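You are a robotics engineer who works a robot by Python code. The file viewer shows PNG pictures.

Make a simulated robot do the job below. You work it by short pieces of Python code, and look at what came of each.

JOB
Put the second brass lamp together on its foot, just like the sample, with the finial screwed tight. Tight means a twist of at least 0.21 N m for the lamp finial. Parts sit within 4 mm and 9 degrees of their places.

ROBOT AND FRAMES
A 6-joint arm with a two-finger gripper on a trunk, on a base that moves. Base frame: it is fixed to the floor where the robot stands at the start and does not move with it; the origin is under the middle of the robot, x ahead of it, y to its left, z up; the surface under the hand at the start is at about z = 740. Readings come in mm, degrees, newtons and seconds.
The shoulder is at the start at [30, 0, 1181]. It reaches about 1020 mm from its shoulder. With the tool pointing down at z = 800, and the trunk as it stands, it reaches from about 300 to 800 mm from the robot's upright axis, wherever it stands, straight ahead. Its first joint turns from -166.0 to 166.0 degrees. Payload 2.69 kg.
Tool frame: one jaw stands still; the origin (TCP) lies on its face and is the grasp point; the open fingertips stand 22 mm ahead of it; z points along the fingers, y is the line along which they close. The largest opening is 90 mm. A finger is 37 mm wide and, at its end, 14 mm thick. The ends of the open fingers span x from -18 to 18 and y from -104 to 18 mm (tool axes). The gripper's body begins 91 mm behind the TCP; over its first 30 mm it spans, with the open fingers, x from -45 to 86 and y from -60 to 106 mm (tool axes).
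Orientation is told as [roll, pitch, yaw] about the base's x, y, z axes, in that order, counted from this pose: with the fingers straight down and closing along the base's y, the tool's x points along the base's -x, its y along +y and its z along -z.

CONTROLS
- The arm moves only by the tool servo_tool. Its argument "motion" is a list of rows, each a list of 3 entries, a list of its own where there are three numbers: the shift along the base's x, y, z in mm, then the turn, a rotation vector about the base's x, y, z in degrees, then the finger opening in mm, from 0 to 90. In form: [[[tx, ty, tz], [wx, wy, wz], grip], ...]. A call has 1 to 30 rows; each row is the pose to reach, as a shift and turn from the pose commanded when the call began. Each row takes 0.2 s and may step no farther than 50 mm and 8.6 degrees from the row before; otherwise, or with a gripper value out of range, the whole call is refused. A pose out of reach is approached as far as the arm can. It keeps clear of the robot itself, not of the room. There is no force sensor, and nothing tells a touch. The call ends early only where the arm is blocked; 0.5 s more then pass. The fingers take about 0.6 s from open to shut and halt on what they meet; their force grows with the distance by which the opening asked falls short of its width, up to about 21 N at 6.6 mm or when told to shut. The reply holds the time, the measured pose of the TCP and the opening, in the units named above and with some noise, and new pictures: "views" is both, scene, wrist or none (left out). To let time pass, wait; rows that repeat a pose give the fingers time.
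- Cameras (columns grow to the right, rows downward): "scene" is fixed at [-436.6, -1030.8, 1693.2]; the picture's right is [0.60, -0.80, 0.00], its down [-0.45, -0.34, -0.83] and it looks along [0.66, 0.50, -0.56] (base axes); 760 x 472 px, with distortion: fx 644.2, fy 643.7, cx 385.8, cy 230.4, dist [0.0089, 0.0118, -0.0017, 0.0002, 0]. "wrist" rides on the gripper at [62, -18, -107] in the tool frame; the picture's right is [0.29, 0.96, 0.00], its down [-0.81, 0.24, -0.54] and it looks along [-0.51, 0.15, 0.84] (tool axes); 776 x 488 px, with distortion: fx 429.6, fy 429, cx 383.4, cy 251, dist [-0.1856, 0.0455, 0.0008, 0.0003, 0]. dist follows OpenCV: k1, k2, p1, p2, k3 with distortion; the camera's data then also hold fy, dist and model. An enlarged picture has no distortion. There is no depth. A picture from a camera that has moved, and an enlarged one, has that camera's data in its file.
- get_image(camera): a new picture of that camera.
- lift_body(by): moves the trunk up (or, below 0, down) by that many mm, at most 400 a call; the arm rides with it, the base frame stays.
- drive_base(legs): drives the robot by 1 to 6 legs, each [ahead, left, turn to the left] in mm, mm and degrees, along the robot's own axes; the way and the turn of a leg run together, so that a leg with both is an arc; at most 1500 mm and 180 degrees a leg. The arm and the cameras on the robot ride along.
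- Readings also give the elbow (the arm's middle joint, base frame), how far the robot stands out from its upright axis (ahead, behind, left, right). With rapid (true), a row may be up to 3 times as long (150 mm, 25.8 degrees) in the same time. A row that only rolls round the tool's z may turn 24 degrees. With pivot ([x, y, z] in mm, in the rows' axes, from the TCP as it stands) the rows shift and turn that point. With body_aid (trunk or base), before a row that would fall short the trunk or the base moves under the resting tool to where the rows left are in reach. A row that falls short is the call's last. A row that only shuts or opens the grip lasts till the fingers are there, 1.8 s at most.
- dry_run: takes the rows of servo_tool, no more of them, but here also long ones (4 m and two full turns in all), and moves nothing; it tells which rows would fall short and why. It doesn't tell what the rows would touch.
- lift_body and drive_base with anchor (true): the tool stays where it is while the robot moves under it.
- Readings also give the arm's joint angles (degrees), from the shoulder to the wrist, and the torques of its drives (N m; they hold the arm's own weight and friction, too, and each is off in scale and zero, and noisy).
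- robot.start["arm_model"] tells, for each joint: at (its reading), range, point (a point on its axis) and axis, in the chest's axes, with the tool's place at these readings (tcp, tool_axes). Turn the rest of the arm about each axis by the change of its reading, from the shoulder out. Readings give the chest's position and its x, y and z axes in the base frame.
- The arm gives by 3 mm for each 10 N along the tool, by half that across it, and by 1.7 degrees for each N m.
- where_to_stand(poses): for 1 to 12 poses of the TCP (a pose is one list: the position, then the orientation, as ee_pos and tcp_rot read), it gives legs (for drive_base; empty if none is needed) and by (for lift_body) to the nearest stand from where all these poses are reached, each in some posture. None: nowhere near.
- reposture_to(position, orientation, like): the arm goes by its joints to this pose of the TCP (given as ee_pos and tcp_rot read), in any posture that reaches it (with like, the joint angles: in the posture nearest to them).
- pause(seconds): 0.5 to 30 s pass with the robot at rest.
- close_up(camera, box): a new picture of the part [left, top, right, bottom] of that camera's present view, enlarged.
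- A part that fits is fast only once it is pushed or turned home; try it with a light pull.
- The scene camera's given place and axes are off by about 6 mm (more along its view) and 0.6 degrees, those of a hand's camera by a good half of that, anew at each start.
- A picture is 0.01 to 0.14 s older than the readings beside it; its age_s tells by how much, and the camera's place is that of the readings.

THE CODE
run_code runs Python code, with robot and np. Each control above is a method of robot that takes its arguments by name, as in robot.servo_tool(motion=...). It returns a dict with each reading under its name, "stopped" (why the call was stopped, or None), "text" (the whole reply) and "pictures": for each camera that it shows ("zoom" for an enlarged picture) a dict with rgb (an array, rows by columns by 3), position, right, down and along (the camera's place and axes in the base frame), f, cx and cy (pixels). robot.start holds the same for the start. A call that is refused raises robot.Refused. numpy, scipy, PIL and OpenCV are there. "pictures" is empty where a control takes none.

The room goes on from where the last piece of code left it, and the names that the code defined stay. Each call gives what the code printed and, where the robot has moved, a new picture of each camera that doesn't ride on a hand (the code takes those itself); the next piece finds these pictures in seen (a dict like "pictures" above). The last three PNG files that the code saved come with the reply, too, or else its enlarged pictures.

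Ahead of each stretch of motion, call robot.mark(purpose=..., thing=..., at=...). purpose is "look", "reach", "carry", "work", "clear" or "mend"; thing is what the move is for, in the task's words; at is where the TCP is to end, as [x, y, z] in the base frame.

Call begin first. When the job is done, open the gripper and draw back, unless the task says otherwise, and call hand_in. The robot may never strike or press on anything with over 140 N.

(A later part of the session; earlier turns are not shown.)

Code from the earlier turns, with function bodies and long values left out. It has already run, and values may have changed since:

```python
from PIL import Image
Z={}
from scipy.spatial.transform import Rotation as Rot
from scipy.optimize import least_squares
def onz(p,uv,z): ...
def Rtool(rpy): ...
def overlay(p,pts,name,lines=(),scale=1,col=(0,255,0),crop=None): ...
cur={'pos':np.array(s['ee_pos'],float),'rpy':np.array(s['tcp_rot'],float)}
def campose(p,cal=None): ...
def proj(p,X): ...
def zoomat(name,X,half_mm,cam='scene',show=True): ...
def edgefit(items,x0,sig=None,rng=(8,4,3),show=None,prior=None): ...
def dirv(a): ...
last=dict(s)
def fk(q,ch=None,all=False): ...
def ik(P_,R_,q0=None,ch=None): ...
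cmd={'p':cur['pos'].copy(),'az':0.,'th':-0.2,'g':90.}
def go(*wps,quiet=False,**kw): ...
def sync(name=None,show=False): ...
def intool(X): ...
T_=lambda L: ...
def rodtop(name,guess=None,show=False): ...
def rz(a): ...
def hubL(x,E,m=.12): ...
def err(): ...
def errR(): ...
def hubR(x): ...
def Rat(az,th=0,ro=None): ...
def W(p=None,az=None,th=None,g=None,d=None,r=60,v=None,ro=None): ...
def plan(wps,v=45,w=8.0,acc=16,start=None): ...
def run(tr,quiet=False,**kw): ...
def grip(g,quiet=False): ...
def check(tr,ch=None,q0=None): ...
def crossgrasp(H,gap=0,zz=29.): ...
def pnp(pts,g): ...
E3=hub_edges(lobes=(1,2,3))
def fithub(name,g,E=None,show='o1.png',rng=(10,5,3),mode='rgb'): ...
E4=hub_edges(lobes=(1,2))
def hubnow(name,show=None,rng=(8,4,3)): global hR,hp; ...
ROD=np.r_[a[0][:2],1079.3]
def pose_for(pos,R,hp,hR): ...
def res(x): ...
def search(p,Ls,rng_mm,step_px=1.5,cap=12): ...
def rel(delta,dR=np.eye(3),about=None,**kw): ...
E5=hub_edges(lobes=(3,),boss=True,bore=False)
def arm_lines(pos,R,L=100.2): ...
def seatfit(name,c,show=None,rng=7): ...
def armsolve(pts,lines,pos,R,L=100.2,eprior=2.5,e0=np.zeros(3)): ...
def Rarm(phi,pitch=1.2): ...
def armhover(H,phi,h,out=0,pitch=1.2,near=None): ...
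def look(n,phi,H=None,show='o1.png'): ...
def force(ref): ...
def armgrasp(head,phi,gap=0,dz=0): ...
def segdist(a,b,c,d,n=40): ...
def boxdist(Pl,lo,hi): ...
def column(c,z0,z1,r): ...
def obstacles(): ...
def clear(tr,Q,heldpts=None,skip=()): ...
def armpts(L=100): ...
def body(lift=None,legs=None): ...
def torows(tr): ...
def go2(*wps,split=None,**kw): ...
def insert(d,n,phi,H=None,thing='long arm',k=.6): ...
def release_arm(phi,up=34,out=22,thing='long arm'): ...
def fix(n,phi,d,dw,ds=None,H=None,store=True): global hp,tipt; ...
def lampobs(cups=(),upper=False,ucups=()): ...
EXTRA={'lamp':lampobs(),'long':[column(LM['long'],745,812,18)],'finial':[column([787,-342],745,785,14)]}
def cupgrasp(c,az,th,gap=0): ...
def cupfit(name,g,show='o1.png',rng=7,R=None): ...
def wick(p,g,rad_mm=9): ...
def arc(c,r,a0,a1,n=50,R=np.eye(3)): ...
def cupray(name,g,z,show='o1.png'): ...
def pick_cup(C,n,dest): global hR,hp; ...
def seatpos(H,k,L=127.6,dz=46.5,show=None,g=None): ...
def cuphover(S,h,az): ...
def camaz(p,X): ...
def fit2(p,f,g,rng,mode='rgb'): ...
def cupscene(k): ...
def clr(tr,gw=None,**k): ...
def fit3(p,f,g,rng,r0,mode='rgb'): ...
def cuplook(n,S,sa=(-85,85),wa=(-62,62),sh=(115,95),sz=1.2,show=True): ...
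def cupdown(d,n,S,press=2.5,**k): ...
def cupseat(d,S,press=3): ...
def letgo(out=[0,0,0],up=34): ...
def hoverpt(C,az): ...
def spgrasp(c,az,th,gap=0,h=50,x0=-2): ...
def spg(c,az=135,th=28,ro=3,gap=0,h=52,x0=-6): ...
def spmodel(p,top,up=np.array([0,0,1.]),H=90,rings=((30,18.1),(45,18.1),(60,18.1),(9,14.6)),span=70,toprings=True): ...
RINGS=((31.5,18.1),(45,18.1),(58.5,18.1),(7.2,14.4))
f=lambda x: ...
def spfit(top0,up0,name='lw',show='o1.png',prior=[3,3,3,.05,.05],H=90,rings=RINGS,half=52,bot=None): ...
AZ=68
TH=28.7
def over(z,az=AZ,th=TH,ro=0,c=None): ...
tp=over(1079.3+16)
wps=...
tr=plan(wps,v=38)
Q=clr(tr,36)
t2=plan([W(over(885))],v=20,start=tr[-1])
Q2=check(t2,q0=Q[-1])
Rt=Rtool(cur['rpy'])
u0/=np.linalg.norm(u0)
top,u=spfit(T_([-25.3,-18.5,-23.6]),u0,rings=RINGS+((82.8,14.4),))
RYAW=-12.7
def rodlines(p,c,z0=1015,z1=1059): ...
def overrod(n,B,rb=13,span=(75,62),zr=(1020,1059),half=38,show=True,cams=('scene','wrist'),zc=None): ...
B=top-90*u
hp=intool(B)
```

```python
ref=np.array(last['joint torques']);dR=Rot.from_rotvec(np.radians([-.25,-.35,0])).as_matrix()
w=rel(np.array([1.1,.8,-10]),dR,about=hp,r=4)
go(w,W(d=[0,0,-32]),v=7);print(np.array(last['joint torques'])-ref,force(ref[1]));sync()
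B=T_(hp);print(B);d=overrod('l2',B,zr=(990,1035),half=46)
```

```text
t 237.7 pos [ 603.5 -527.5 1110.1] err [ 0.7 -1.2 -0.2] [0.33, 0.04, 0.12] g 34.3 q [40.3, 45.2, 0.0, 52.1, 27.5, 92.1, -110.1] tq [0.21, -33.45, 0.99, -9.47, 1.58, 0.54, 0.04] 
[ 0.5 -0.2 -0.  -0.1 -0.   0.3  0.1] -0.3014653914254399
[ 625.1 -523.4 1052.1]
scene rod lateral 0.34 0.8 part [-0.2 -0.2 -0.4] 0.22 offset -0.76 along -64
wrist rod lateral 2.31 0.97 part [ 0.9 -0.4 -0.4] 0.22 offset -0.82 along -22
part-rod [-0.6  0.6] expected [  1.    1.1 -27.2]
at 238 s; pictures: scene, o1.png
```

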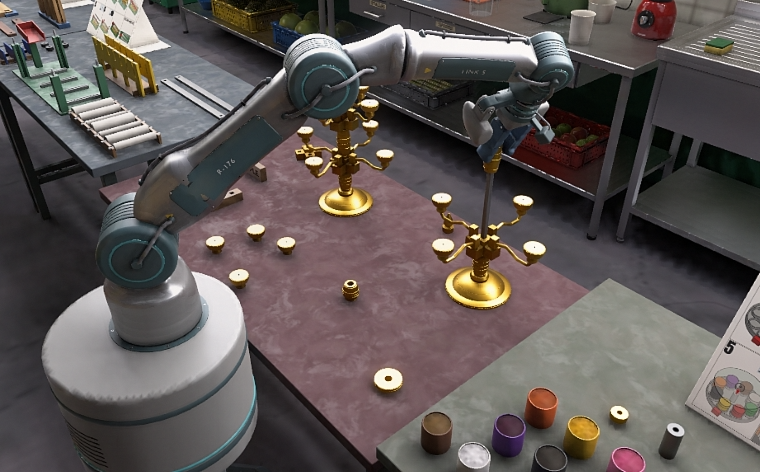

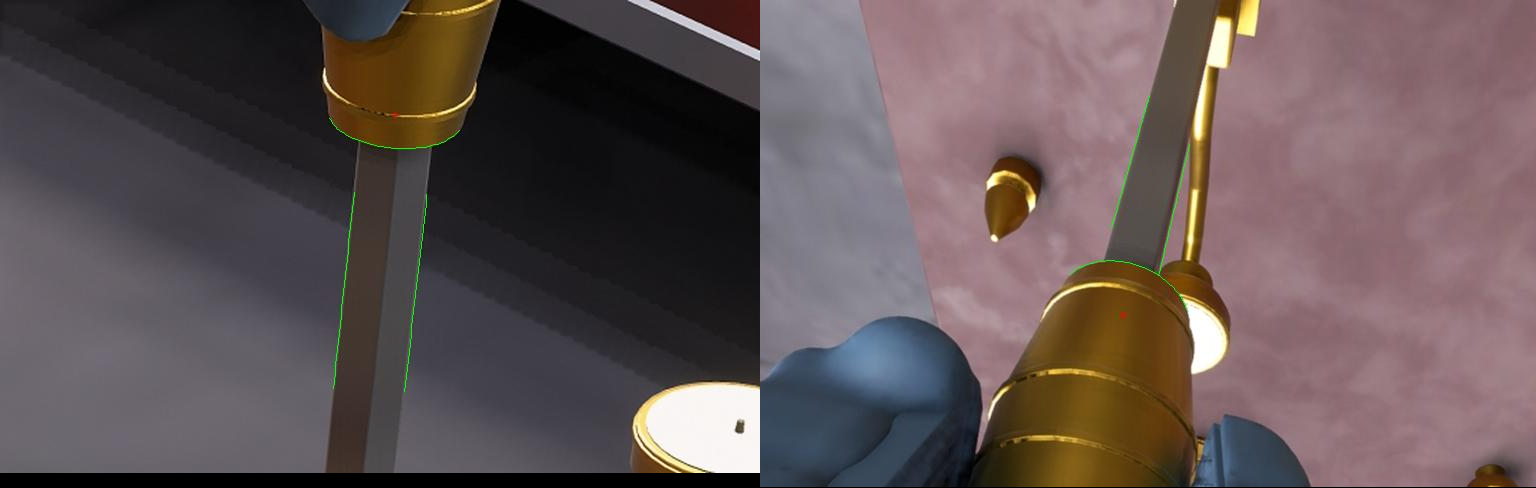

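```python
go(W(d=[.2,-.6,-20],r=10),W(d=[-.3,-.2,-140]),v=16);print(np.array(last['joint torques'])-ref);sync('w1',True)
print(T_(hp));zoomat('ls',[*ROD[:2],915],55);print(rodtop('rt')[0])
```

```text
t 240.3 pos [ 603.2 -526.4  952.6] err [0.5 0.7 2.3] [0.6, 0.23, 0.15] g 34.3 q [40.3, 51.0, 0.0, 65.8, 28.6, 74.9, -119.2] tq [2.54, -30.89, 0.51, -7.03, -0.18, 1.93, -0.04] 
[ 2.9  2.4 -0.5  2.3 -1.8  1.7 -0. ]
[ 624.6 -522.   894.6]
(array([ 624.1, -524.6, 1079.3]), np.float64(2.9743207459146923), 0.1612729851473392)
at 240 s; pictures: scene, w1.png, ls.png
```

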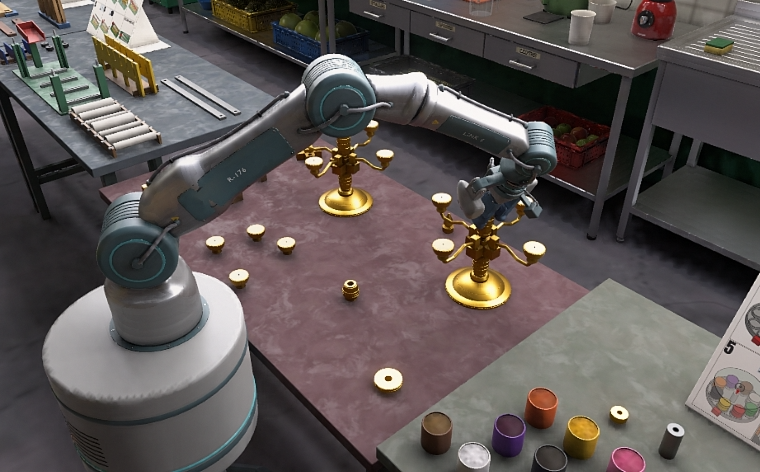

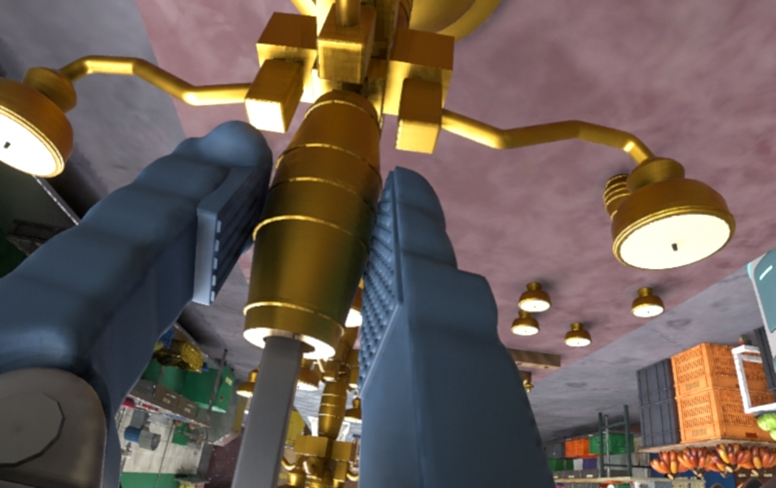

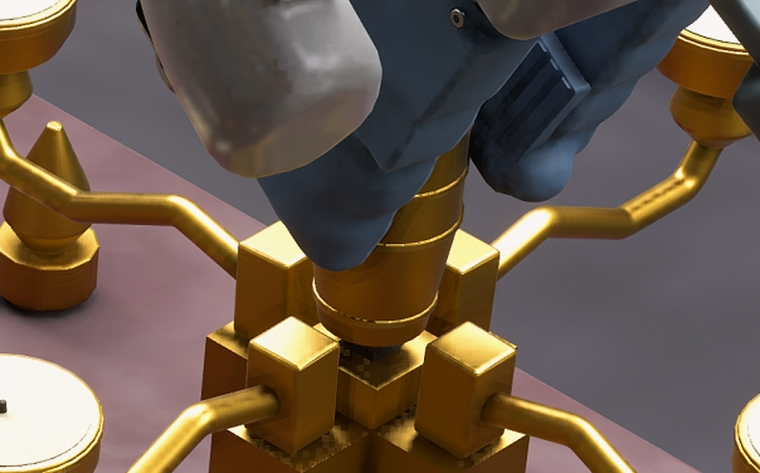

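```python
ref2=last['joint torques'][1]
go(W(d=[.3,.7,-10.5]),v=5);print(np.array(last['joint torques'])-ref,force(ref2));sync()
print(T_(hp));zoomat('ls',[*ROD[:2],895],25)
```

```text
t 241.2 pos [ 603.7 -527.4  943.2] err [ 0.7 -1.   3.5] [0.43, 0.15, 0.1] g 34.3 q [40.3, 51.8, 0.0, 65.8, 28.6, 74.3, -119.5] tq [1.84, -28.25, 1.28, -6.86, -0.25, 0.83, -0.03] 
[ 2.2  5.   0.3  2.5 -1.8  0.6  0. ] 3.9845522257716137
[ 625.2 -523.2  885.2]
at 241 s; pictures: scene, ls.png
```

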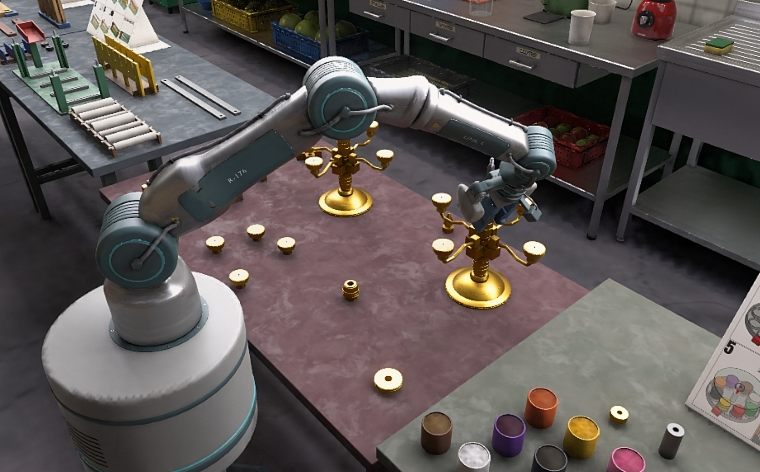

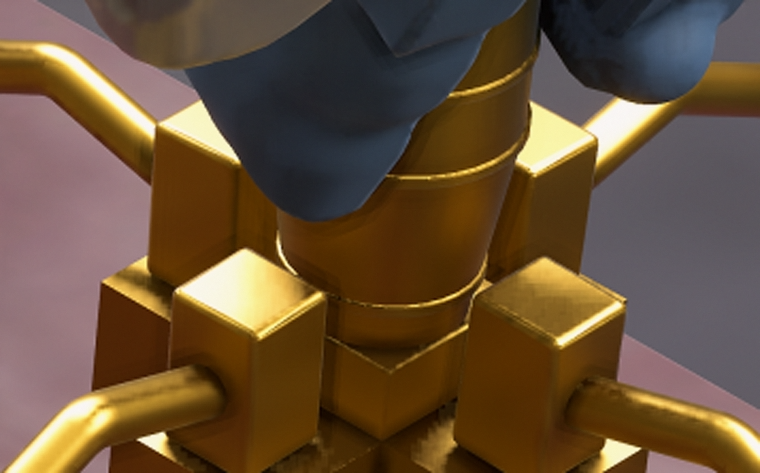

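```python
_,_,pts,_=fk(np.array([0,60,0,11.6,0,0,0.]),all=True);print(pts,np.linalg.norm(pts[5]-pts[1]),np.linalg.norm(fk(np.array([0,60,0,11.6,0,0,0.]))[0]-pts[5]))
print({k:v for k,v in last.items() if k not in('text','pictures')})
```

```text
[[  29.3 -183.5  898.4]
 [  29.4 -184.  1071.5]
 [ 134.9 -184.4 1132.3]
 [ 400.6 -185.6 1239.7]
 [ 501.8 -186.2 1315. ]
 [ 743.4 -187.2 1395.2]
 [ 809.9 -187.4 1417.2]] 783.9777857660686 238.00588121078113
{'stopped': None, 'time_s': 241.2, 'ee_pos': [604.0, -525.8, 942.9], 'tcp_rot': [-0.2, -29.0, 68.2], 'gripper_width': 34.3, 'joint angles': [40.3, 51.8, 0.0, 65.8, 28.6, 74.3, -119.5], 'joint torques': [1.84, -28.25, 1.28, -6.86, -0.25, 0.83, -0.03], 'elbow': [291.4, -405.1, 1292.3], "joints allow a turn about the tool's z of": [290.0, -50.0], 'trunk travel left (down, up)': [-140.0, 400.0], 'robot x, y, heading': [-1.2, -178.0, -0.0], 'stands out': [663.0, 270.0, 270.0, 517.0], 'chest position': [2.7, -183.3, 1070.9], 'chest axes': [[1.0, -0.0033, -0.0036], [0.0033, 1.0, 0.0023], [0.0036, -0.0023, 1.0]]}
at 241 s; pictures: none, as the robot has not moved
```

```python
EXTRA['spacer']=[column(ROD,885,975,18)]
Ry=Rat(cmd['az'],cmd['th'])[:,1]
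ret=[W(d=3*Ry+[0,0,3],r=2,v=5),W(d=-62*dirv(68)+[0,0,48],r=25,v=22),W([480,-540,1035],az=45,r=70),W([440,-300,1050],az=5,th=30,g=70,r=100),W([480,-50,1010],az=-30,th=33,ro=2,g=90)]
tr=plan(ret,v=42);Q=clr(tr,50);clear(tr[4:],Q[4:]);print(np.c_[tr[:,:4],Q[:,3:]].round())
ch2=(np.array(last['chest position'])+[61,283,0],np.array(last['chest axes']).T)
H2=np.array([868,223,741,-38.])
for tp,az,ro in ((crossgrasp(H2),-38,3),(crossgrasp(H2)+[0,0,70],-38,3),(crossgrasp([*ROD[:2],1095,-12.7]),-12.7,0),(crossgrasp([*ROD[:2],975,-12.7]),-12.7,0)):
    print(tp,ik(tp,Rat(az,33,ro),np.array([0,50,0,50,0,50,0.]),ch2))
zoomat('h2',[868,223,760],60)
```

```text
rows 20 err 0.0 min [ -30.2   -4.2    0.    59.6  -54.7   13.7 -119.5] max [ 48.1  51.6   0.  139.3  41.   81.  104.7] step [ 9.9  8.   0.  12.4 30.6  7.1 43.4]
clearances under 40 mm: {('rod', 'fingers'): (-6, 0), ('rod', 'body'): (26, 0), ('rod', 'box'): (11, 0), ('lamp', 'fingers'): (13, 0), ('spacer', 'fingers'): (-18, 0)}
clearances under 40 mm: {('rod', 'fingers'): (37, 0), ('spacer', 'fingers'): (29, 0)}
[[ 599. -528.  945.   68.   66.   28.   74. -119.]
 [ 594. -542.  957.   68.   64.   28.   76. -119.]
 [ 587. -558.  970.   68.   62.   27.   79. -119.]
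 [ 578. -574.  985.   67.   60.   27.   81. -119.]
 [ 550. -571. 1003.   62.   69.   28.   77. -117.]
 [ 517. -555. 1018.   54.   82.   30.   70. -114.]
 [ 491. -531. 1030.   46.   93.   32.   64. -110.]
 [ 474. -495. 1037.   38.  103.   35.   57. -105.]
 [ 466. -455. 1040.   31.  112.   38.   50. -100.]
 [ 459. -414. 1043.   24.  120.   40.   43.  -93.]
 [ 453. -372. 1045.   17.  127.   41.   36.  -84.]
 [ 449. -331. 1046.   10.  132.   40.   29.  -72.]
 [ 448. -289. 1044.    4.  136.   34.   22.  -53.]
 [ 450. -248. 1040.   -2.  139.   17.   16.  -24.]
 [ 455. -207. 1035.   -8.  139.  -14.   14.   19.]
 [ 461. -166. 1029.  -14.  138.  -40.   17.   58.]
 [ 468. -126. 1022.  -19.  136.  -52.   23.   82.]
 [ 474.  -87. 1016.  -25.  133.  -55.   29.   96.]
 [ 478.  -61. 1012.  -29.  130.  -55.   33.  102.]
 [ 480.  -50. 1010.  -30.  129.  -54.   34.  105.]]
[902.1 247.1 770. ] (array([-17.5,  74.6,   0. ,  48.5, -39.8,  41.7,  83. ]), 3.249936272635148e-12)
[902.1 247.1 840. ] (array([-17.5,  67.9,   0. ,  51.3, -37.2,  44.8,  79.4]), 3.3217524558278847e-13)
[ 644.5 -488.2 1124. ] (array([ 52.4,  47.7,   0. ,  46.8,  23.4,  61. , -46.9]), 4.1894299248062636e-13)
[ 644.5 -488.2 1004. ] (array([ 52.4,  50.6,   0. ,  59.8,  28.6,  46.7, -55.5]), 1.2351022484892367e-10)
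at 241 s; pictures: h2.png
```

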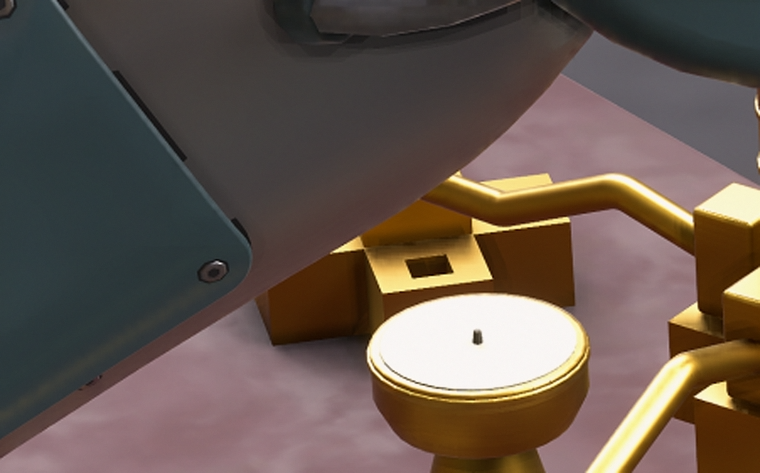

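```python
ret=[W(d=3*Ry+[0,0,3],r=2,v=5),W(d=-62*dirv(68)+[0,0,48],r=25,v=22),W([490,-530,1035],az=48,th=22,r=70),W([505,-290,1035],az=14,th=13,g=70,r=100),W([505,-50,1020],az=-18,th=14,ro=0,g=90)]
tr=plan(ret,v=42);Q=clr(tr,50);clear(tr[4:],Q[4:]);print(np.c_[tr[:,:4],Q[:,3:]].round())
assert Q[:,5].min()>18
robot.mark(purpose='clear',thing='long spacer',at=[570,-580,992])
grip(50,True);tr=plan(ret,v=42)
robot.mark(purpose='reach',thing='upper hub',at=list(crossgrasp(H2)))
run(tr)
zoomat('h2',[868,223,760],60);zoomat('lamp',[*ROD[:2],930],170)
```

```text
rows 20 err 0.0 min [ -20.1    9.3    0.    59.7  -13.5   37.3 -119.5] max [ 45.4  51.6   0.  119.8  28.3  80.7  47.4] step [ 6.1  8.7  0.  12.7  4.3  7.4 14.6]
clearances under 40 mm: {('rod', 'fingers'): (-6, 0), ('rod', 'body'): (26, 0), ('rod', 'box'): (11, 0), ('rod', 'ring'): (40, 0), ('lamp', 'fingers'): (13, 0), ('spacer', 'fingers'): (-18, 0)}
clearances under 40 mm: {('rod', 'fingers'): (33, 0), ('spacer', 'fingers'): (24, 0)}
[[ 599. -527.  944.   68.   66.   28.   74. -119.]
 [ 594. -541.  956.   68.   65.   28.   76. -119.]
 [ 588. -556.  969.   68.   62.   27.   78. -119.]
 [ 580. -571.  982.   68.   60.   27.   81. -119.]
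 [ 556. -570. 1001.   63.   67.   26.   77. -117.]
 [ 525. -551. 1017.   56.   80.   26.   69. -112.]
 [ 503. -522. 1029.   49.   91.   25.   63. -106.]
 [ 494. -484. 1034.   42.   99.   24.   57.  -96.]
 [ 495. -444. 1035.   36.  105.   23.   52.  -87.]
 [ 498. -404. 1035.   30.  109.   20.   47.  -75.]
 [ 500. -364. 1035.   24.  113.   17.   44.  -62.]
 [ 502. -323. 1034.   19.  115.   13.   42.  -49.]
 [ 504. -283. 1033.   13.  117.    9.   40.  -35.]
 [ 505. -243. 1032.    8.  119.    5.   39.  -21.]
 [ 505. -203. 1030.    2.  120.    1.   38.   -6.]
 [ 505. -163. 1027.   -3.  120.   -3.   37.    9.]
 [ 505. -123. 1025.   -8.  119.   -7.   38.   23.]
 [ 505.  -85. 1022.  -13.  118.  -11.   39.   36.]
 [ 505.  -60. 1021.  -17.  116.  -13.   40.   44.]
 [ 505.  -50. 1020.  -18.  116.  -14.   40.   47.]]
t 246.4 pos [ 502.3  -50.4 1020.5] err [-2.7 -0.4  0.5] [0.24, -0.19, 0.0] g 89.9 q [-19.8, 12.5, 0.0, 116.7, -13.1, 39.9, 47.0] tq [-0.51, -15.76, 1.32, -7.41, -0.31, -0.4, -0.02]
at 246 s; pictures: scene, h2.png, lamp.png
```

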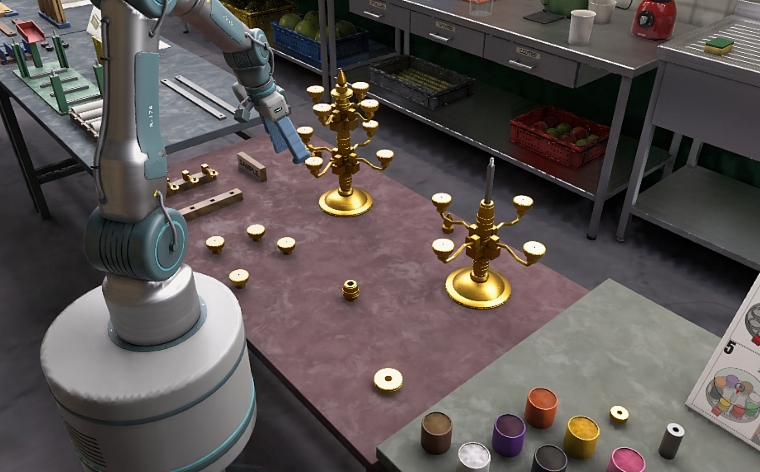

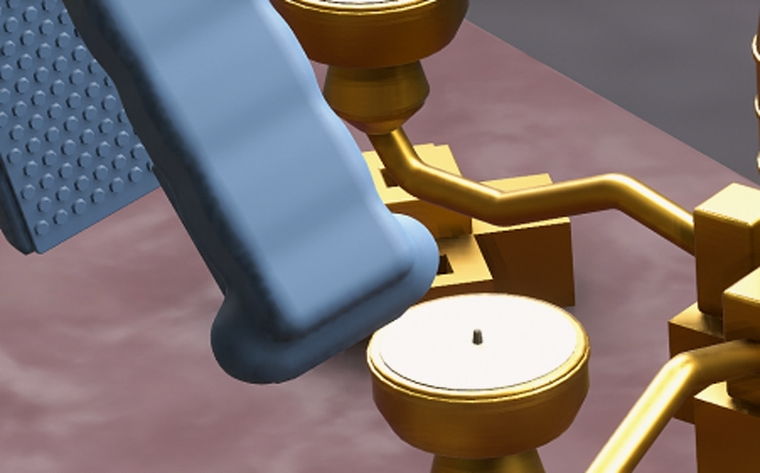

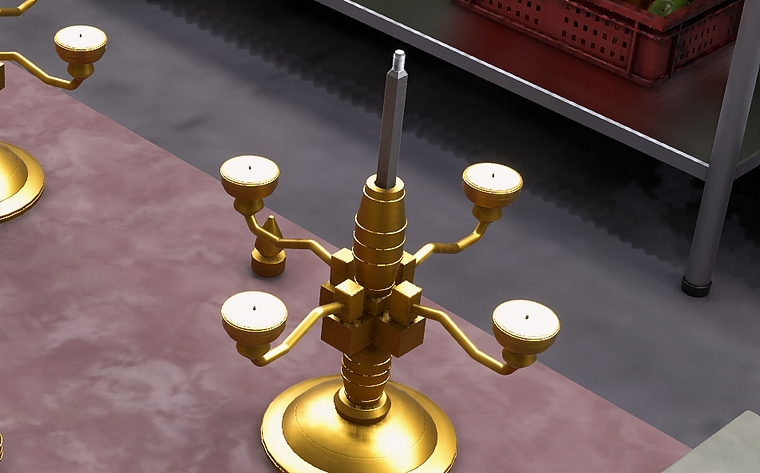

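```python
body(legs=[[60,283,0]]);sync('w1',True)
zoomat('h2',[868,223,760],60);zoomat('h2w',[868,223,760],70,'wrist')
```

```text
None [ 562.   224.3 1020.5] [ 0.2 -0.1  0. ] [57.3, 92.5, 0.1] [60.5, 92.9, 1071.2] [-19.7, 12.5, 0.0, 116.7, -13.1, 39.9, 46.9]
at 248 s; pictures: scene, w1.png, h2.png, h2w.png
```

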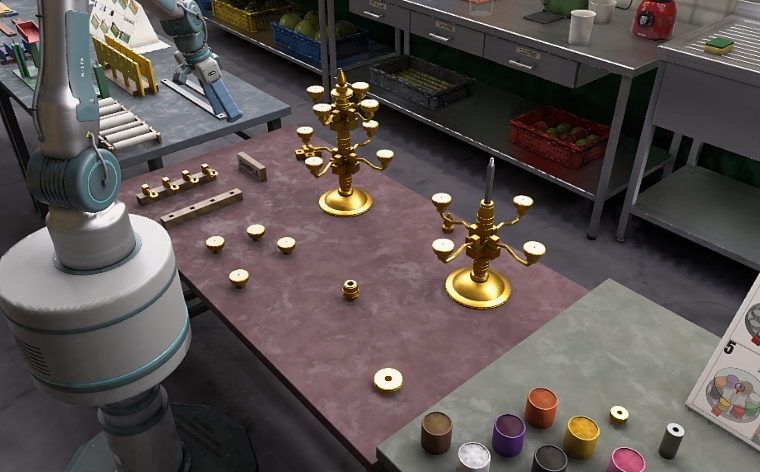

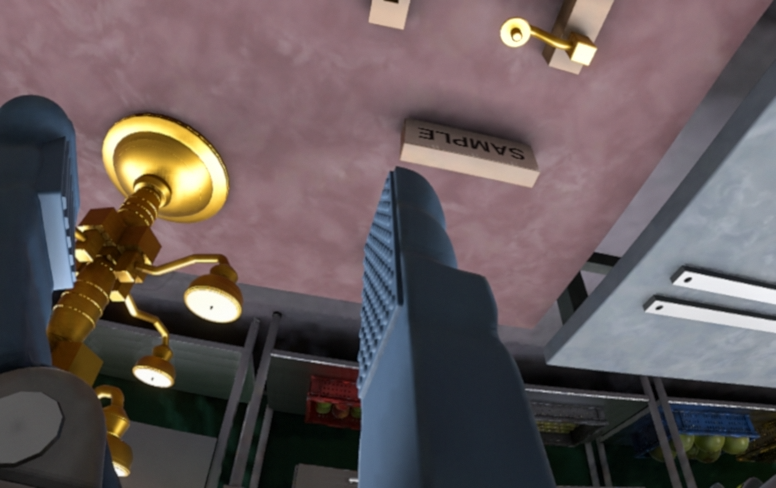

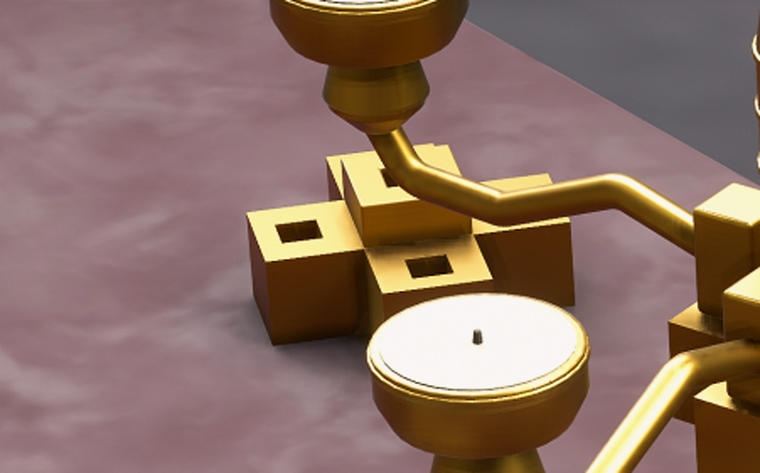

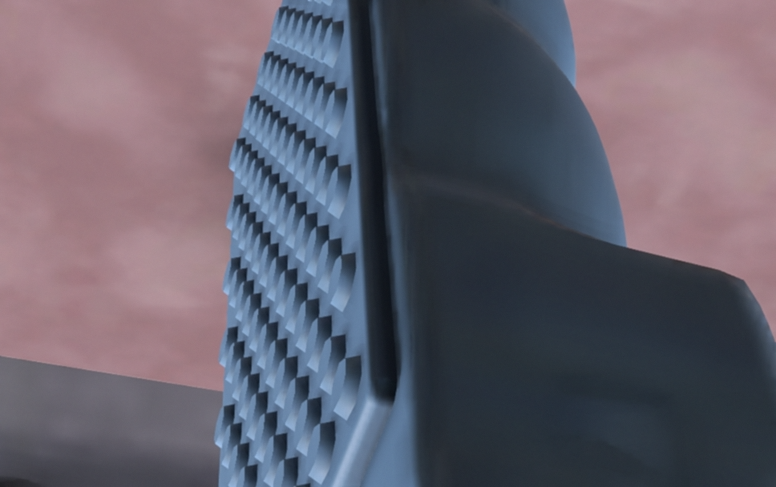

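```python
pts=[('h2',np.array(l,float),np.array(uv,float)) for l,uv in [((-39,13.75,24),(248,212)),((-39,-13.75,24),(266,261)),((-39,-13.75,0),(273,344)),((-27.7,0,24),(298,231)),((0,-27.7,24),(429,266)),((-13.75,-39,24),(381,293)),((13.75,-39,24),(492,279)),((39,-13.75,0),(574,303)),((39,13.75,24),(549,174))]]
so=least_squares(lambda x:np.concatenate([proj(Z[n],np.r_[x[:2],740]+rz(x[2])@l)[0]-uv for n,l,uv in pts]),[868,223,-38]);print(so.x,np.abs(so.fun).max())
H2=np.r_[so.x[:2],740.5,so.x[2]]
EXTRA['sign']=[(np.array([[680+35*(1-t),226+126*t,z] for t in np.linspace(0,1,15) for z in (750,770)]),18)]
hv=crossgrasp(H2,5)-55*Rat(H2[3],33)[:,2]+[0,0,16]
wps=[W([720,275,975],az=-32,th=24,r=90),W(hv+[-14,8,26],az=H2[3],th=33,ro=3,r=24,v=32),W(hv,v=14)]
tr=plan(wps,v=40);Q=clr(tr,90);print(np.c_[tr[:,:4],Q[:,3:]].round())
t2=plan([W(crossgrasp(H2))],start=tr[-1]);Q2=check(t2,q0=Q[-1]);clear(t2,Q2)
```

```text
[873.7 219.2 -37.5] 2.3105711719771307
rows 14 err 0.0 min [-22.3  14.9   0.   52.9 -38.5  39.7  48.5] max [-19.5  67.9   0.  114.4 -14.1  44.4  83.3] step [0.8 5.  0.  6.4 3.7 0.9 6.5]
clearances under 40 mm: {}
[[ 574.  228. 1017.  -19.  114.  -14.   40.   48.]
 [ 597.  235. 1011.  -21.  111.  -17.   40.   53.]
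 [ 632.  246. 1001.  -24.  106.  -20.   40.   60.]
 [ 667.  257.  990.  -27.  100.  -24.   41.   66.]
 [ 700.  265.  976.  -30.   94.  -27.   41.   71.]
 [ 730.  270.  961.  -32.   89.  -30.   42.   74.]
 [ 759.  273.  943.  -33.   84.  -32.   42.   77.]
 [ 785.  274.  925.  -34.   79.  -34.   42.   80.]
 [ 810.  274.  906.  -35.   74.  -36.   42.   81.]
 [ 834.  274.  887.  -36.   68.  -37.   43.   83.]
 [ 858.  274.  869.  -37.   62.  -38.   44.   83.]
 [ 875.  272.  852.  -37.   57.  -39.   44.   83.]
 [ 882.  268.  840.  -38.   54.  -38.   44.   83.]
 [ 887.  266.  832.  -38.   53.  -38.   44.   82.]]
rows 4 err 0.0 min [-19.2  69.    0.   44.4 -38.3  43.1  80.4] max [-17.4  76.6   0.   52.  -38.   44.1  82.1] step [0.8 3.2 0.  3.3 0.2 0.6 0.8]
clearances under 40 mm: {}
at 248 s; pictures: none, as the robot has not moved
```

```python
run(tr);sync('w1',True)
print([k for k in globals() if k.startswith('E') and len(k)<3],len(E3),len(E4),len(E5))
p=zoomat('hw',H2[:3]+[0,0,24],50,'wrist',show=False);e,sc=search(p,hubL(H2,E3),8);print(e,sc)
x=fithub('hw',np.r_[H2[:3]+e,H2[3]],E3,rng=(6,4,3))
```

```text
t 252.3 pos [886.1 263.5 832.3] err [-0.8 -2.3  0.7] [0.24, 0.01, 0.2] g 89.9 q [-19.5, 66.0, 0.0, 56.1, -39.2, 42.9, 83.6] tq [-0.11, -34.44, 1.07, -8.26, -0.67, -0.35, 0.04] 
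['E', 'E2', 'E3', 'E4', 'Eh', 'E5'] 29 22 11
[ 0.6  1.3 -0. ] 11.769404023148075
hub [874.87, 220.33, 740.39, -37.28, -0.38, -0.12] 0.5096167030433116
at 252 s; pictures: scene, w1.png, o1.png
```

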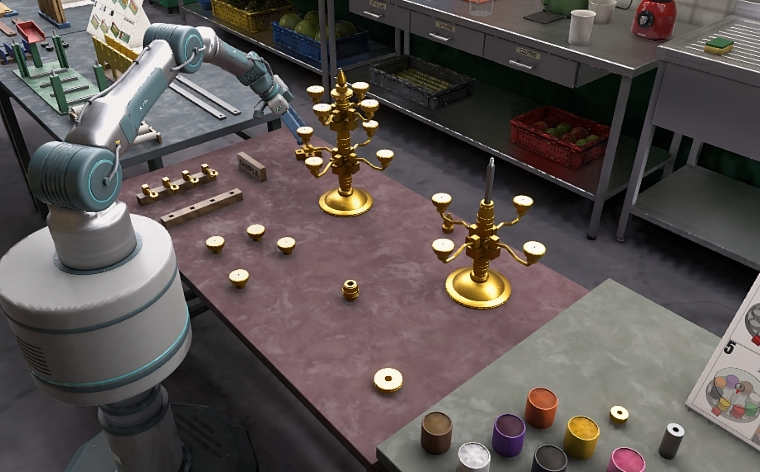

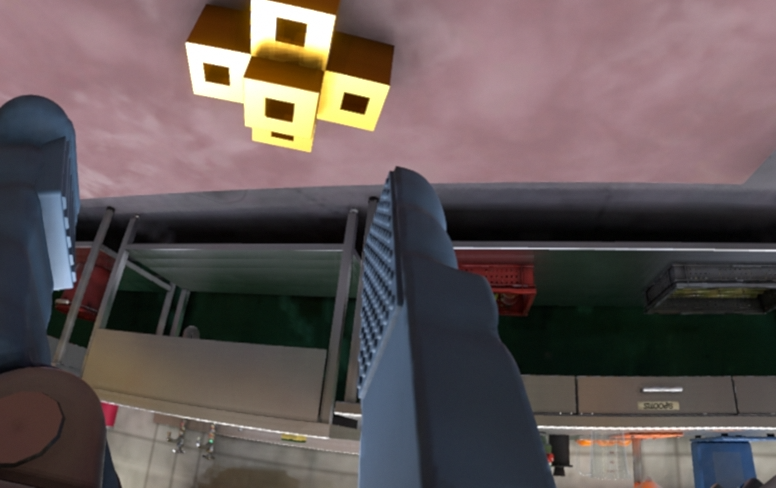

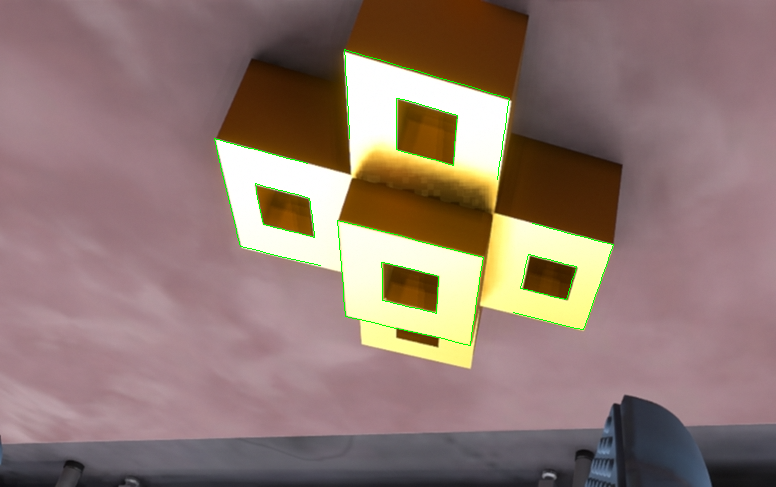

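```python
H2=np.r_[x[:3],x[3]];e=err()
g1=crossgrasp(H2,4.5)-e
go(W(g1+[-3,2,30],az=H2[3]-errR()[2],r=10),W(g1+[0,0,6],v=10),v=20);sync()
x=fithub('hw',H2,E4,rng=(8,4,3));print(intool(x[:3]),cur['pos']-crossgrasp(x[:4]),errR())
```

```text
t 253.7 pos [911.  247.7 776. ] err [-1.2 -3.1  1.3] [0.17, -0.03, -0.01] g 89.9 q [-17.7, 75.1, 0.0, 45.8, -38.1, 42.8, 80.8] tq [-0.28, -35.51, 0.77, -7.86, -0.89, -0.46, 0.06] 
hub [874.98, 220.79, 739.84, -37.33, -0.03, -0.12] 0.4775688316370368
[ 28.5 -45.1  21.7] [2.2 2.3 7.1] [ 0.2 -0.  -0. ]
at 254 s; pictures: scene, o1.png
```

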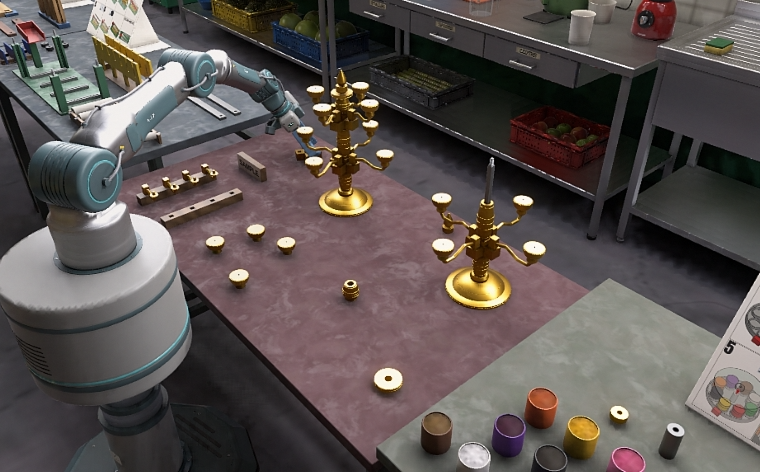

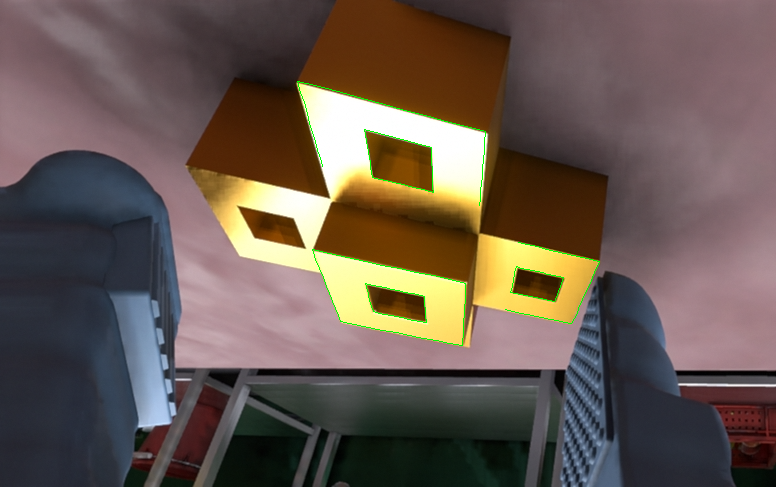

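```python
d=crossgrasp(x[:4],.4)-cur['pos'];ref=last['joint torques'][1]
go(W(d=d),v=4);print(force(ref));sync()
x=fithub('hw',x[:4],E4,show=None,rng=(6,4,3));print(cur['pos']-crossgrasp(x[:4]))
grip(0);sync();x=fithub('hw',x[:4],E4,rng=(8,4,3));hp=intool(x[:3]);hR=Rtool(cur['rpy']).T@hubR(x);print(hp,force(ref))
```

```text
t 254.5 pos [908.6 245.  766.2] err [-1.6 -3.8 -1.4] [0.21, 0.01, 0.11] g 89.9 q [-17.6, 75.5, 0.0, 46.3, -38.6, 42.2, 81.6] tq [0.29, -35.61, 0.9, -8.01, -0.85, -0.47, 0.1] 
-0.12061692324339539
hub [874.32, 219.63, 738.09, -37.27, 0.16, 0.08] 0.49291264829591186
[ 0.5  0.8 -0.9]
t 255.6 pos [908.7 246.8 768.2] err [-1.6 -2.   0.6] [-0.19, 0.26, 0.23] g 81.3 q [-17.7, 75.8, 0.0, 45.7, -38.5, 42.9, 81.1] tq [-0.44, -33.83, 0.94, -8.34, -0.29, -0.68, 0.42] 
hub [875.74, 221.5, 739.44, -37.12, 0.26, -0.07] 0.46468920754760096
[ 23.7 -41.4  16.6] 2.0248911482027703
at 256 s; pictures: scene, o1.png
```

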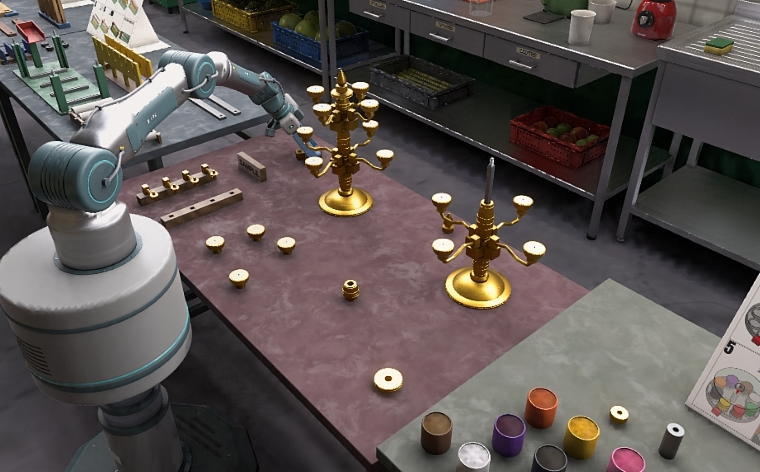

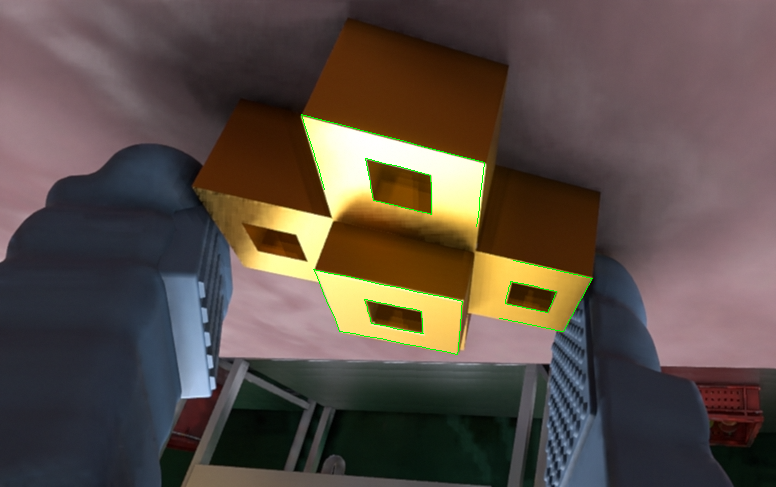

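```python
robot.mark(purpose='carry',thing='upper hub',at=list(crossgrasp([*ROD[:2],975,-12.7])))
go(W(d=[0,0,10],r=5,v=4),W(d=[0,0,22],ro=0,v=8));sync()
x=hubnow('hw','o1.png');print(force(ref))
```

```text
t 257.3 pos [908.4 246.4 797.7] err [-1.8 -2.4 -1.8] [0.2, -0.52, 0.21] g 77.7 q [-18.2, 73.8, 0.0, 45.0, -37.9, 47.0, 78.7] tq [-0.79, -41.07, 0.74, -10.84, -1.79, -0.31, -0.16] 
hub [881.1, 216.22, 766.11, -38.8, 0.11, -0.39] 0.6882573215535189
 in tool [20.07, -40.86, 24.25] change [-3.64, 0.54, 7.65] [-1.02, 0.0, 2.64]
-6.715454212133838
at 257 s; pictures: scene, o1.png
```

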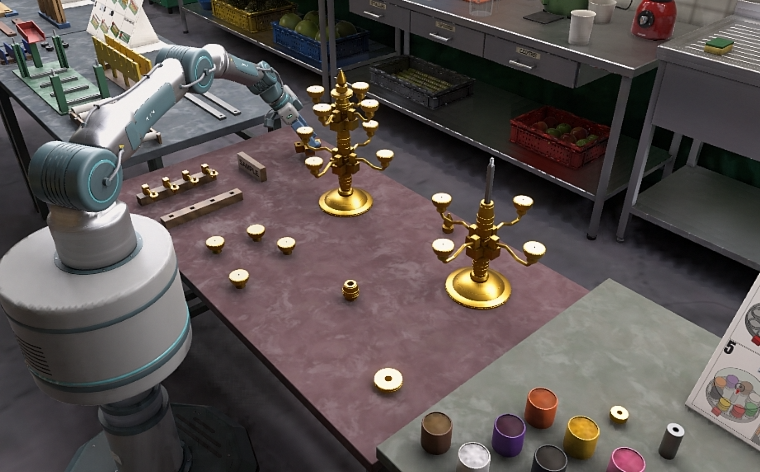

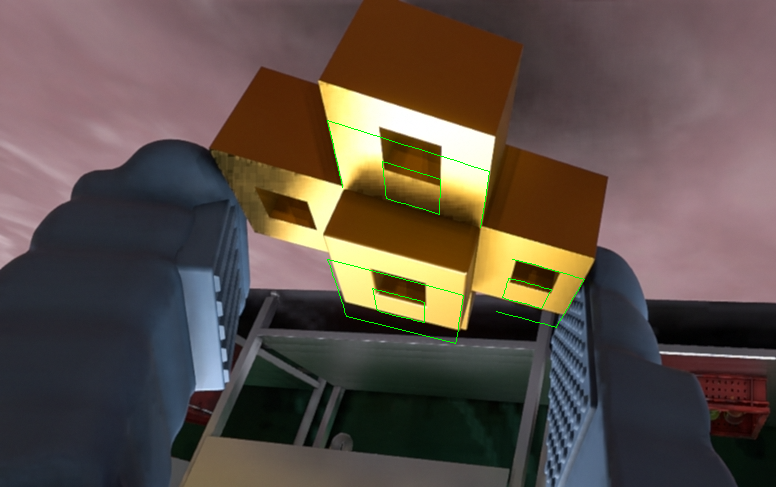

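```python
pts=[('hw',np.array(l,float),np.array(uv,float)) for l,uv in [((-39,-13.75,24),(319,82)),((-39,13.75,24),(495,137)),((-32.97,-5.27,24),(379,127)),((-32.97,5.27,24),(441,147)),((-13.75,-13.75,36),(324,234)),((-13.75,13.75,36),(465,272)),((13.75,13.75,36),(461,330)),((-13.75,39,24),(598,247)),((-13.75,39,0),(607,177)),((-13.75,-39,24),(212,149)),((-13.75,-39,0),(262,68))]]
x,r=pnp(pts,np.array([875,221,765,-37,0,0.]));print(x,r)
hp=intool(x[:3]);hR=Rtool(cur['rpy']).T@hubR(x);print(hp)
x=hubnow('hw',None,rng=(5,3));import time;time.sleep(2);sync();x=hubnow('hw','o1.png',rng=(5,3));print(robot.get_image(camera='scene').get('time_s'),robot.get_image(camera='scene').get('gripper_width'))
```

```text
[876.2 220.3 764.4 -37.5  -0.1  -0.4] 8.65243837767781
[ 26.4 -40.6  22.2]
hub [875.61, 221.14, 765.27, -37.81, 0.52, -0.93] 0.4964320925473201
 in tool [26.68, -40.28, 20.93] change [0.3, 0.33, -1.23] [-0.55, -0.07, 0.75]
hub [875.63, 221.13, 765.29, -37.68, 0.44, -0.94] 0.49319922331303256
 in tool [26.65, -40.28, 20.93] change [-0.03, 0.0, -0.0] [-0.02, -0.06, -0.14]
None None
at 257 s; pictures: o1.png
```

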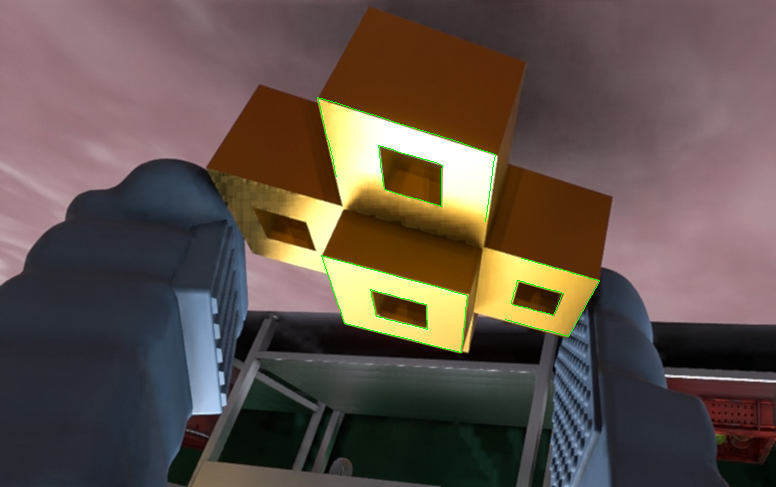

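```python
x=hubnow('hw',None,rng=(4,3));print(cmd,errR())
print(rodtop('rt')[0])
def hubpose(z,yaw=RYAW,c=None):
    return pose_for(np.r_[(ROD if c is None else c)[:2],z],rz(yaw),hp,hR)
tp,a,t,r=hubpose(1079.3+14);print(tp,a,t,r)
e=err();eR=errR()
wps=[W([880,262,850],th=t-.5,ro=r,r=50),W([690,275,960],az=-36,r=120),W([505,90,1060],az=-28,r=160),W([545,-300,1135],az=-17,r=140),W(tp+[-20,40,16],az=a,r=30),W(tp-e*[0,0,1],v=8)]
tr=plan(wps,v=24,acc=3);Q=check(tr);t2=tr.copy();t2[:,5]=78
held=np.array([hp+hR@v for v in ([39,0,0],[-39,0,0],[0,39,0],[0,-39,0],[39,0,24],[0,-39,24],[0,0,0])]);clear(t2,Q,held);print(np.c_[tr[::3,:4],Q[::3,3:]].round())
```

```text
hub [875.69, 221.11, 765.27, -37.69, 0.45, -1.0] 0.4948918367482895
 in tool [26.61, -40.26, 20.98] change [-0.04, 0.02, 0.05] [-0.04, -0.03, 0.03]
{'p': array([910.2, 248.8, 799.6]), 'az': np.float64(-37.478500588392535), 'th': np.float64(33.0), 'g': np.float64(0.0), 'ro': np.float64(0.0)} [ 0.2 -0.5  0.2]
(array([ 624.1, -524.6, 1079.3]), np.float64(2.990612348677886), 0.18534999014152745)
[ 643.4 -487.3 1125. ] -12.284800421920023 32.7662844430729 -0.489037818891362
rows 55 err 0.0 min [-25.4  -6.    0.   42.5 -50.3  21.9 -48.8] max [ 52.1  74.8   0.  134.8  24.9  60.5  96.8] step [ 4.5  3.8  0.   5.9  7.   2.5 10.8]
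clearances under 40 mm: {('rod', 'held'): (1, 54), ('rod', 'fingers'): (10, 54)}
[[ 908.  250.  803.  -37.   42.  -37.   49.   77.]
 [ 892.  257.  829.  -37.   49.  -37.   49.   79.]
 [ 849.  264.  867.  -37.   64.  -40.   46.   84.]
 [ 788.  268.  903.  -37.   80.  -43.   43.   90.]
 [ 726.  264.  939.  -36.   94.  -46.   41.   95.]
 [ 667.  240.  972.  -35.  106.  -48.   38.   97.]
 [ 615.  200. 1000.  -33.  118.  -50.   36.   95.]
 [ 570.  150. 1026.  -31.  127.  -50.   32.   89.]
 [ 538.   91. 1049.  -28.  133.  -45.   29.   76.]
 [ 522.   24. 1070.  -26.  135.  -34.   24.   52.]
 [ 519.  -45. 1086.  -24.  132.  -14.   22.   21.]
 [ 526. -115. 1099.  -22.  127.    5.   23.   -8.]
 [ 533. -185. 1113.  -20.  119.   17.   28.  -28.]
 [ 545. -255. 1125.  -18.  109.   23.   34.  -40.]
 [ 563. -324. 1134.  -16.   97.   25.   40.  -46.]
 [ 592. -389. 1139.  -14.   81.   25.   47.  -49.]
 [ 620. -441. 1139.  -13.   65.   24.   54.  -49.]
 [ 635. -470. 1133.  -12.   55.   23.   58.  -48.]
 [ 643. -487. 1127.  -12.   49.   23.   61.  -47.]]
at 257 s; pictures: 774_zoom.png, 775_zoom.png
```

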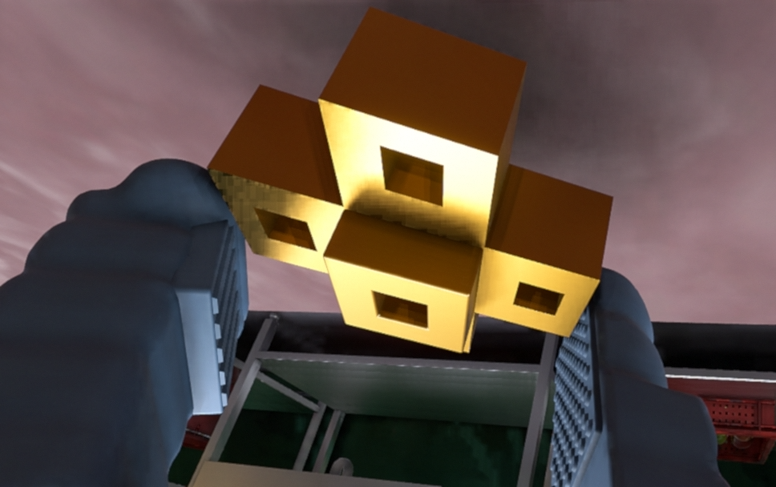

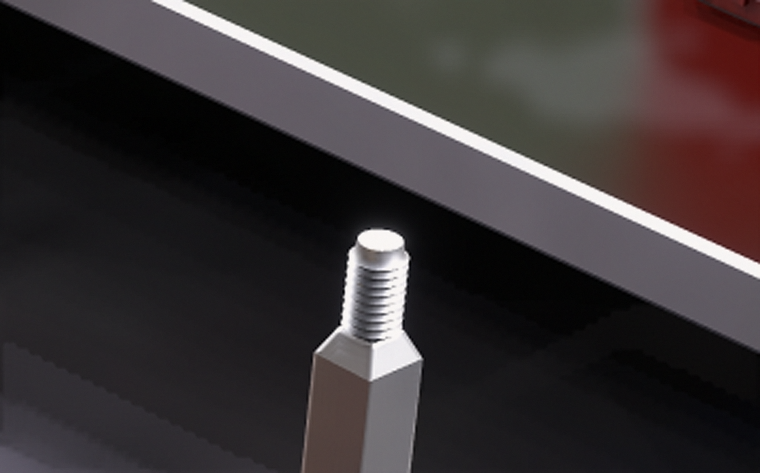

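```python
w1=[W([880,262,850],th=t-.5,ro=r,r=50),W([680,270,965],az=-36,r=140),W([525,70,1060],az=-28)]
tr=plan(w1,v=26,acc=3);Q=check(tr);t2=tr.copy();t2[:,5]=78;clear(t2,Q,held)
run(tr);sync();x=hubnow('hw','o1.png',rng=(5,3))
```

```text
rows 28 err 0.0 min [-24.9  -3.1   0.   42.5 -50.   27.8  69. ] max [ -7.   74.8   0.  134.5 -36.7  49.   96.3] step [2.  4.  0.  6.3 1.5 1.4 3.3]
clearances under 40 mm: {}
t 263.4 pos [ 523.6   68.1 1060.1] err [-1.4 -1.9  0.1] [0.28, -0.01, -0.42] g 77.7 q [-6.7, -3.3, 0.0, 134.5, -41.7, 27.9, 68.9] tq [0.32, -12.59, 1.03, -9.75, -1.08, -0.4, -0.22] 
hub [494.08, 37.99, 1028.44, -29.03, 0.37, 0.73] 0.49616971668282805
 in tool [26.76, -40.38, 20.82] change [0.15, -0.12, -0.17] [0.33, 0.2, 0.01]
at 263 s; pictures: scene, o1.png
```

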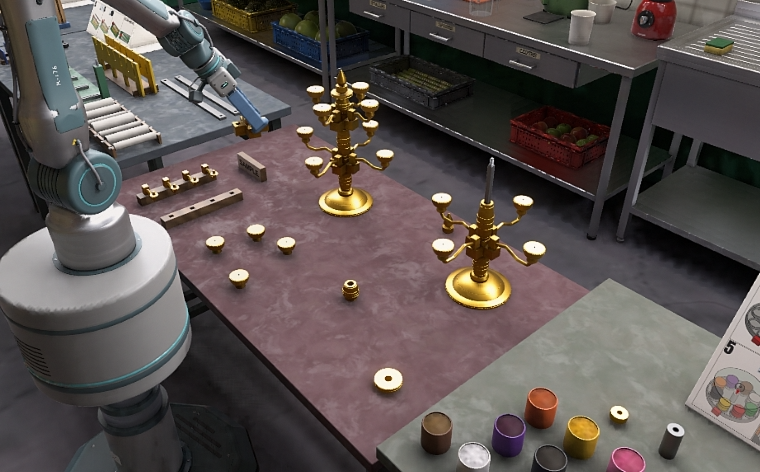

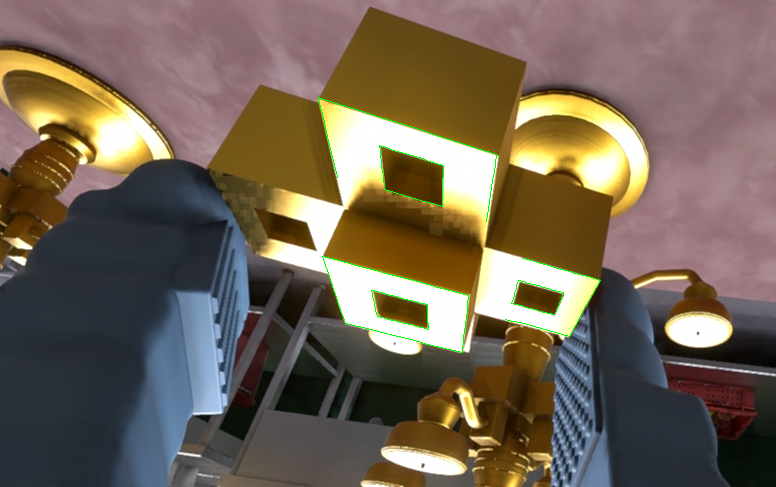

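```python
tp,a,t,r=hubpose(1079.3+14)
w2=[W([545,-290,1135],az=-17,r=140),W(tp+[-18,36,14],az=a,th=t-.3,ro=r,r=30),W(tp+[0,0,1],v=10)]
tr=plan(w2,v=28,acc=3);Q=check(tr);t2=tr.copy();t2[:,5]=78;clear(t2,Q,held);assert len(tr)<=32
run(tr);sync('w1',True);x=hubnow('hw',None,rng=(5,3))
zoomat('hs',[*ROD[:2],1090],45);zoomat('hw2',[*ROD[:2],1070],45,'wrist')
```

```text
rows 29 err 0.0 min [ -6.3  -3.6   0.   48.4 -41.3  22.  -48.6] max [ 51.9  46.8   0.  133.8  24.6  60.6  67.5] step [ 4.5  3.8  0.   6.1  7.8  2.6 11.8]
clearances under 40 mm: {('rod', 'fingers'): (10, 28), ('rod', 'held'): (0, 28)}
t 270.4 pos [ 640.3 -489.5 1127.5] err [-3.1 -2.2  1.3] [0.34, -0.06, -0.27] g 77.7 q [52.4, 45.2, 0.0, 50.5, 23.8, 60.1, -47.6] tq [-0.38, -35.75, 0.95, -11.98, 1.0, -1.47, -0.08] 
hub [620.98, -526.51, 1095.28, -12.79, 0.42, 0.03] 0.5238977008699
 in tool [26.58, -40.35, 21.15] change [-0.18, 0.03, 0.33] [-0.15, -0.19, -0.12]
at 270 s; pictures: scene, w1.png, hs.png, hw2.png
```

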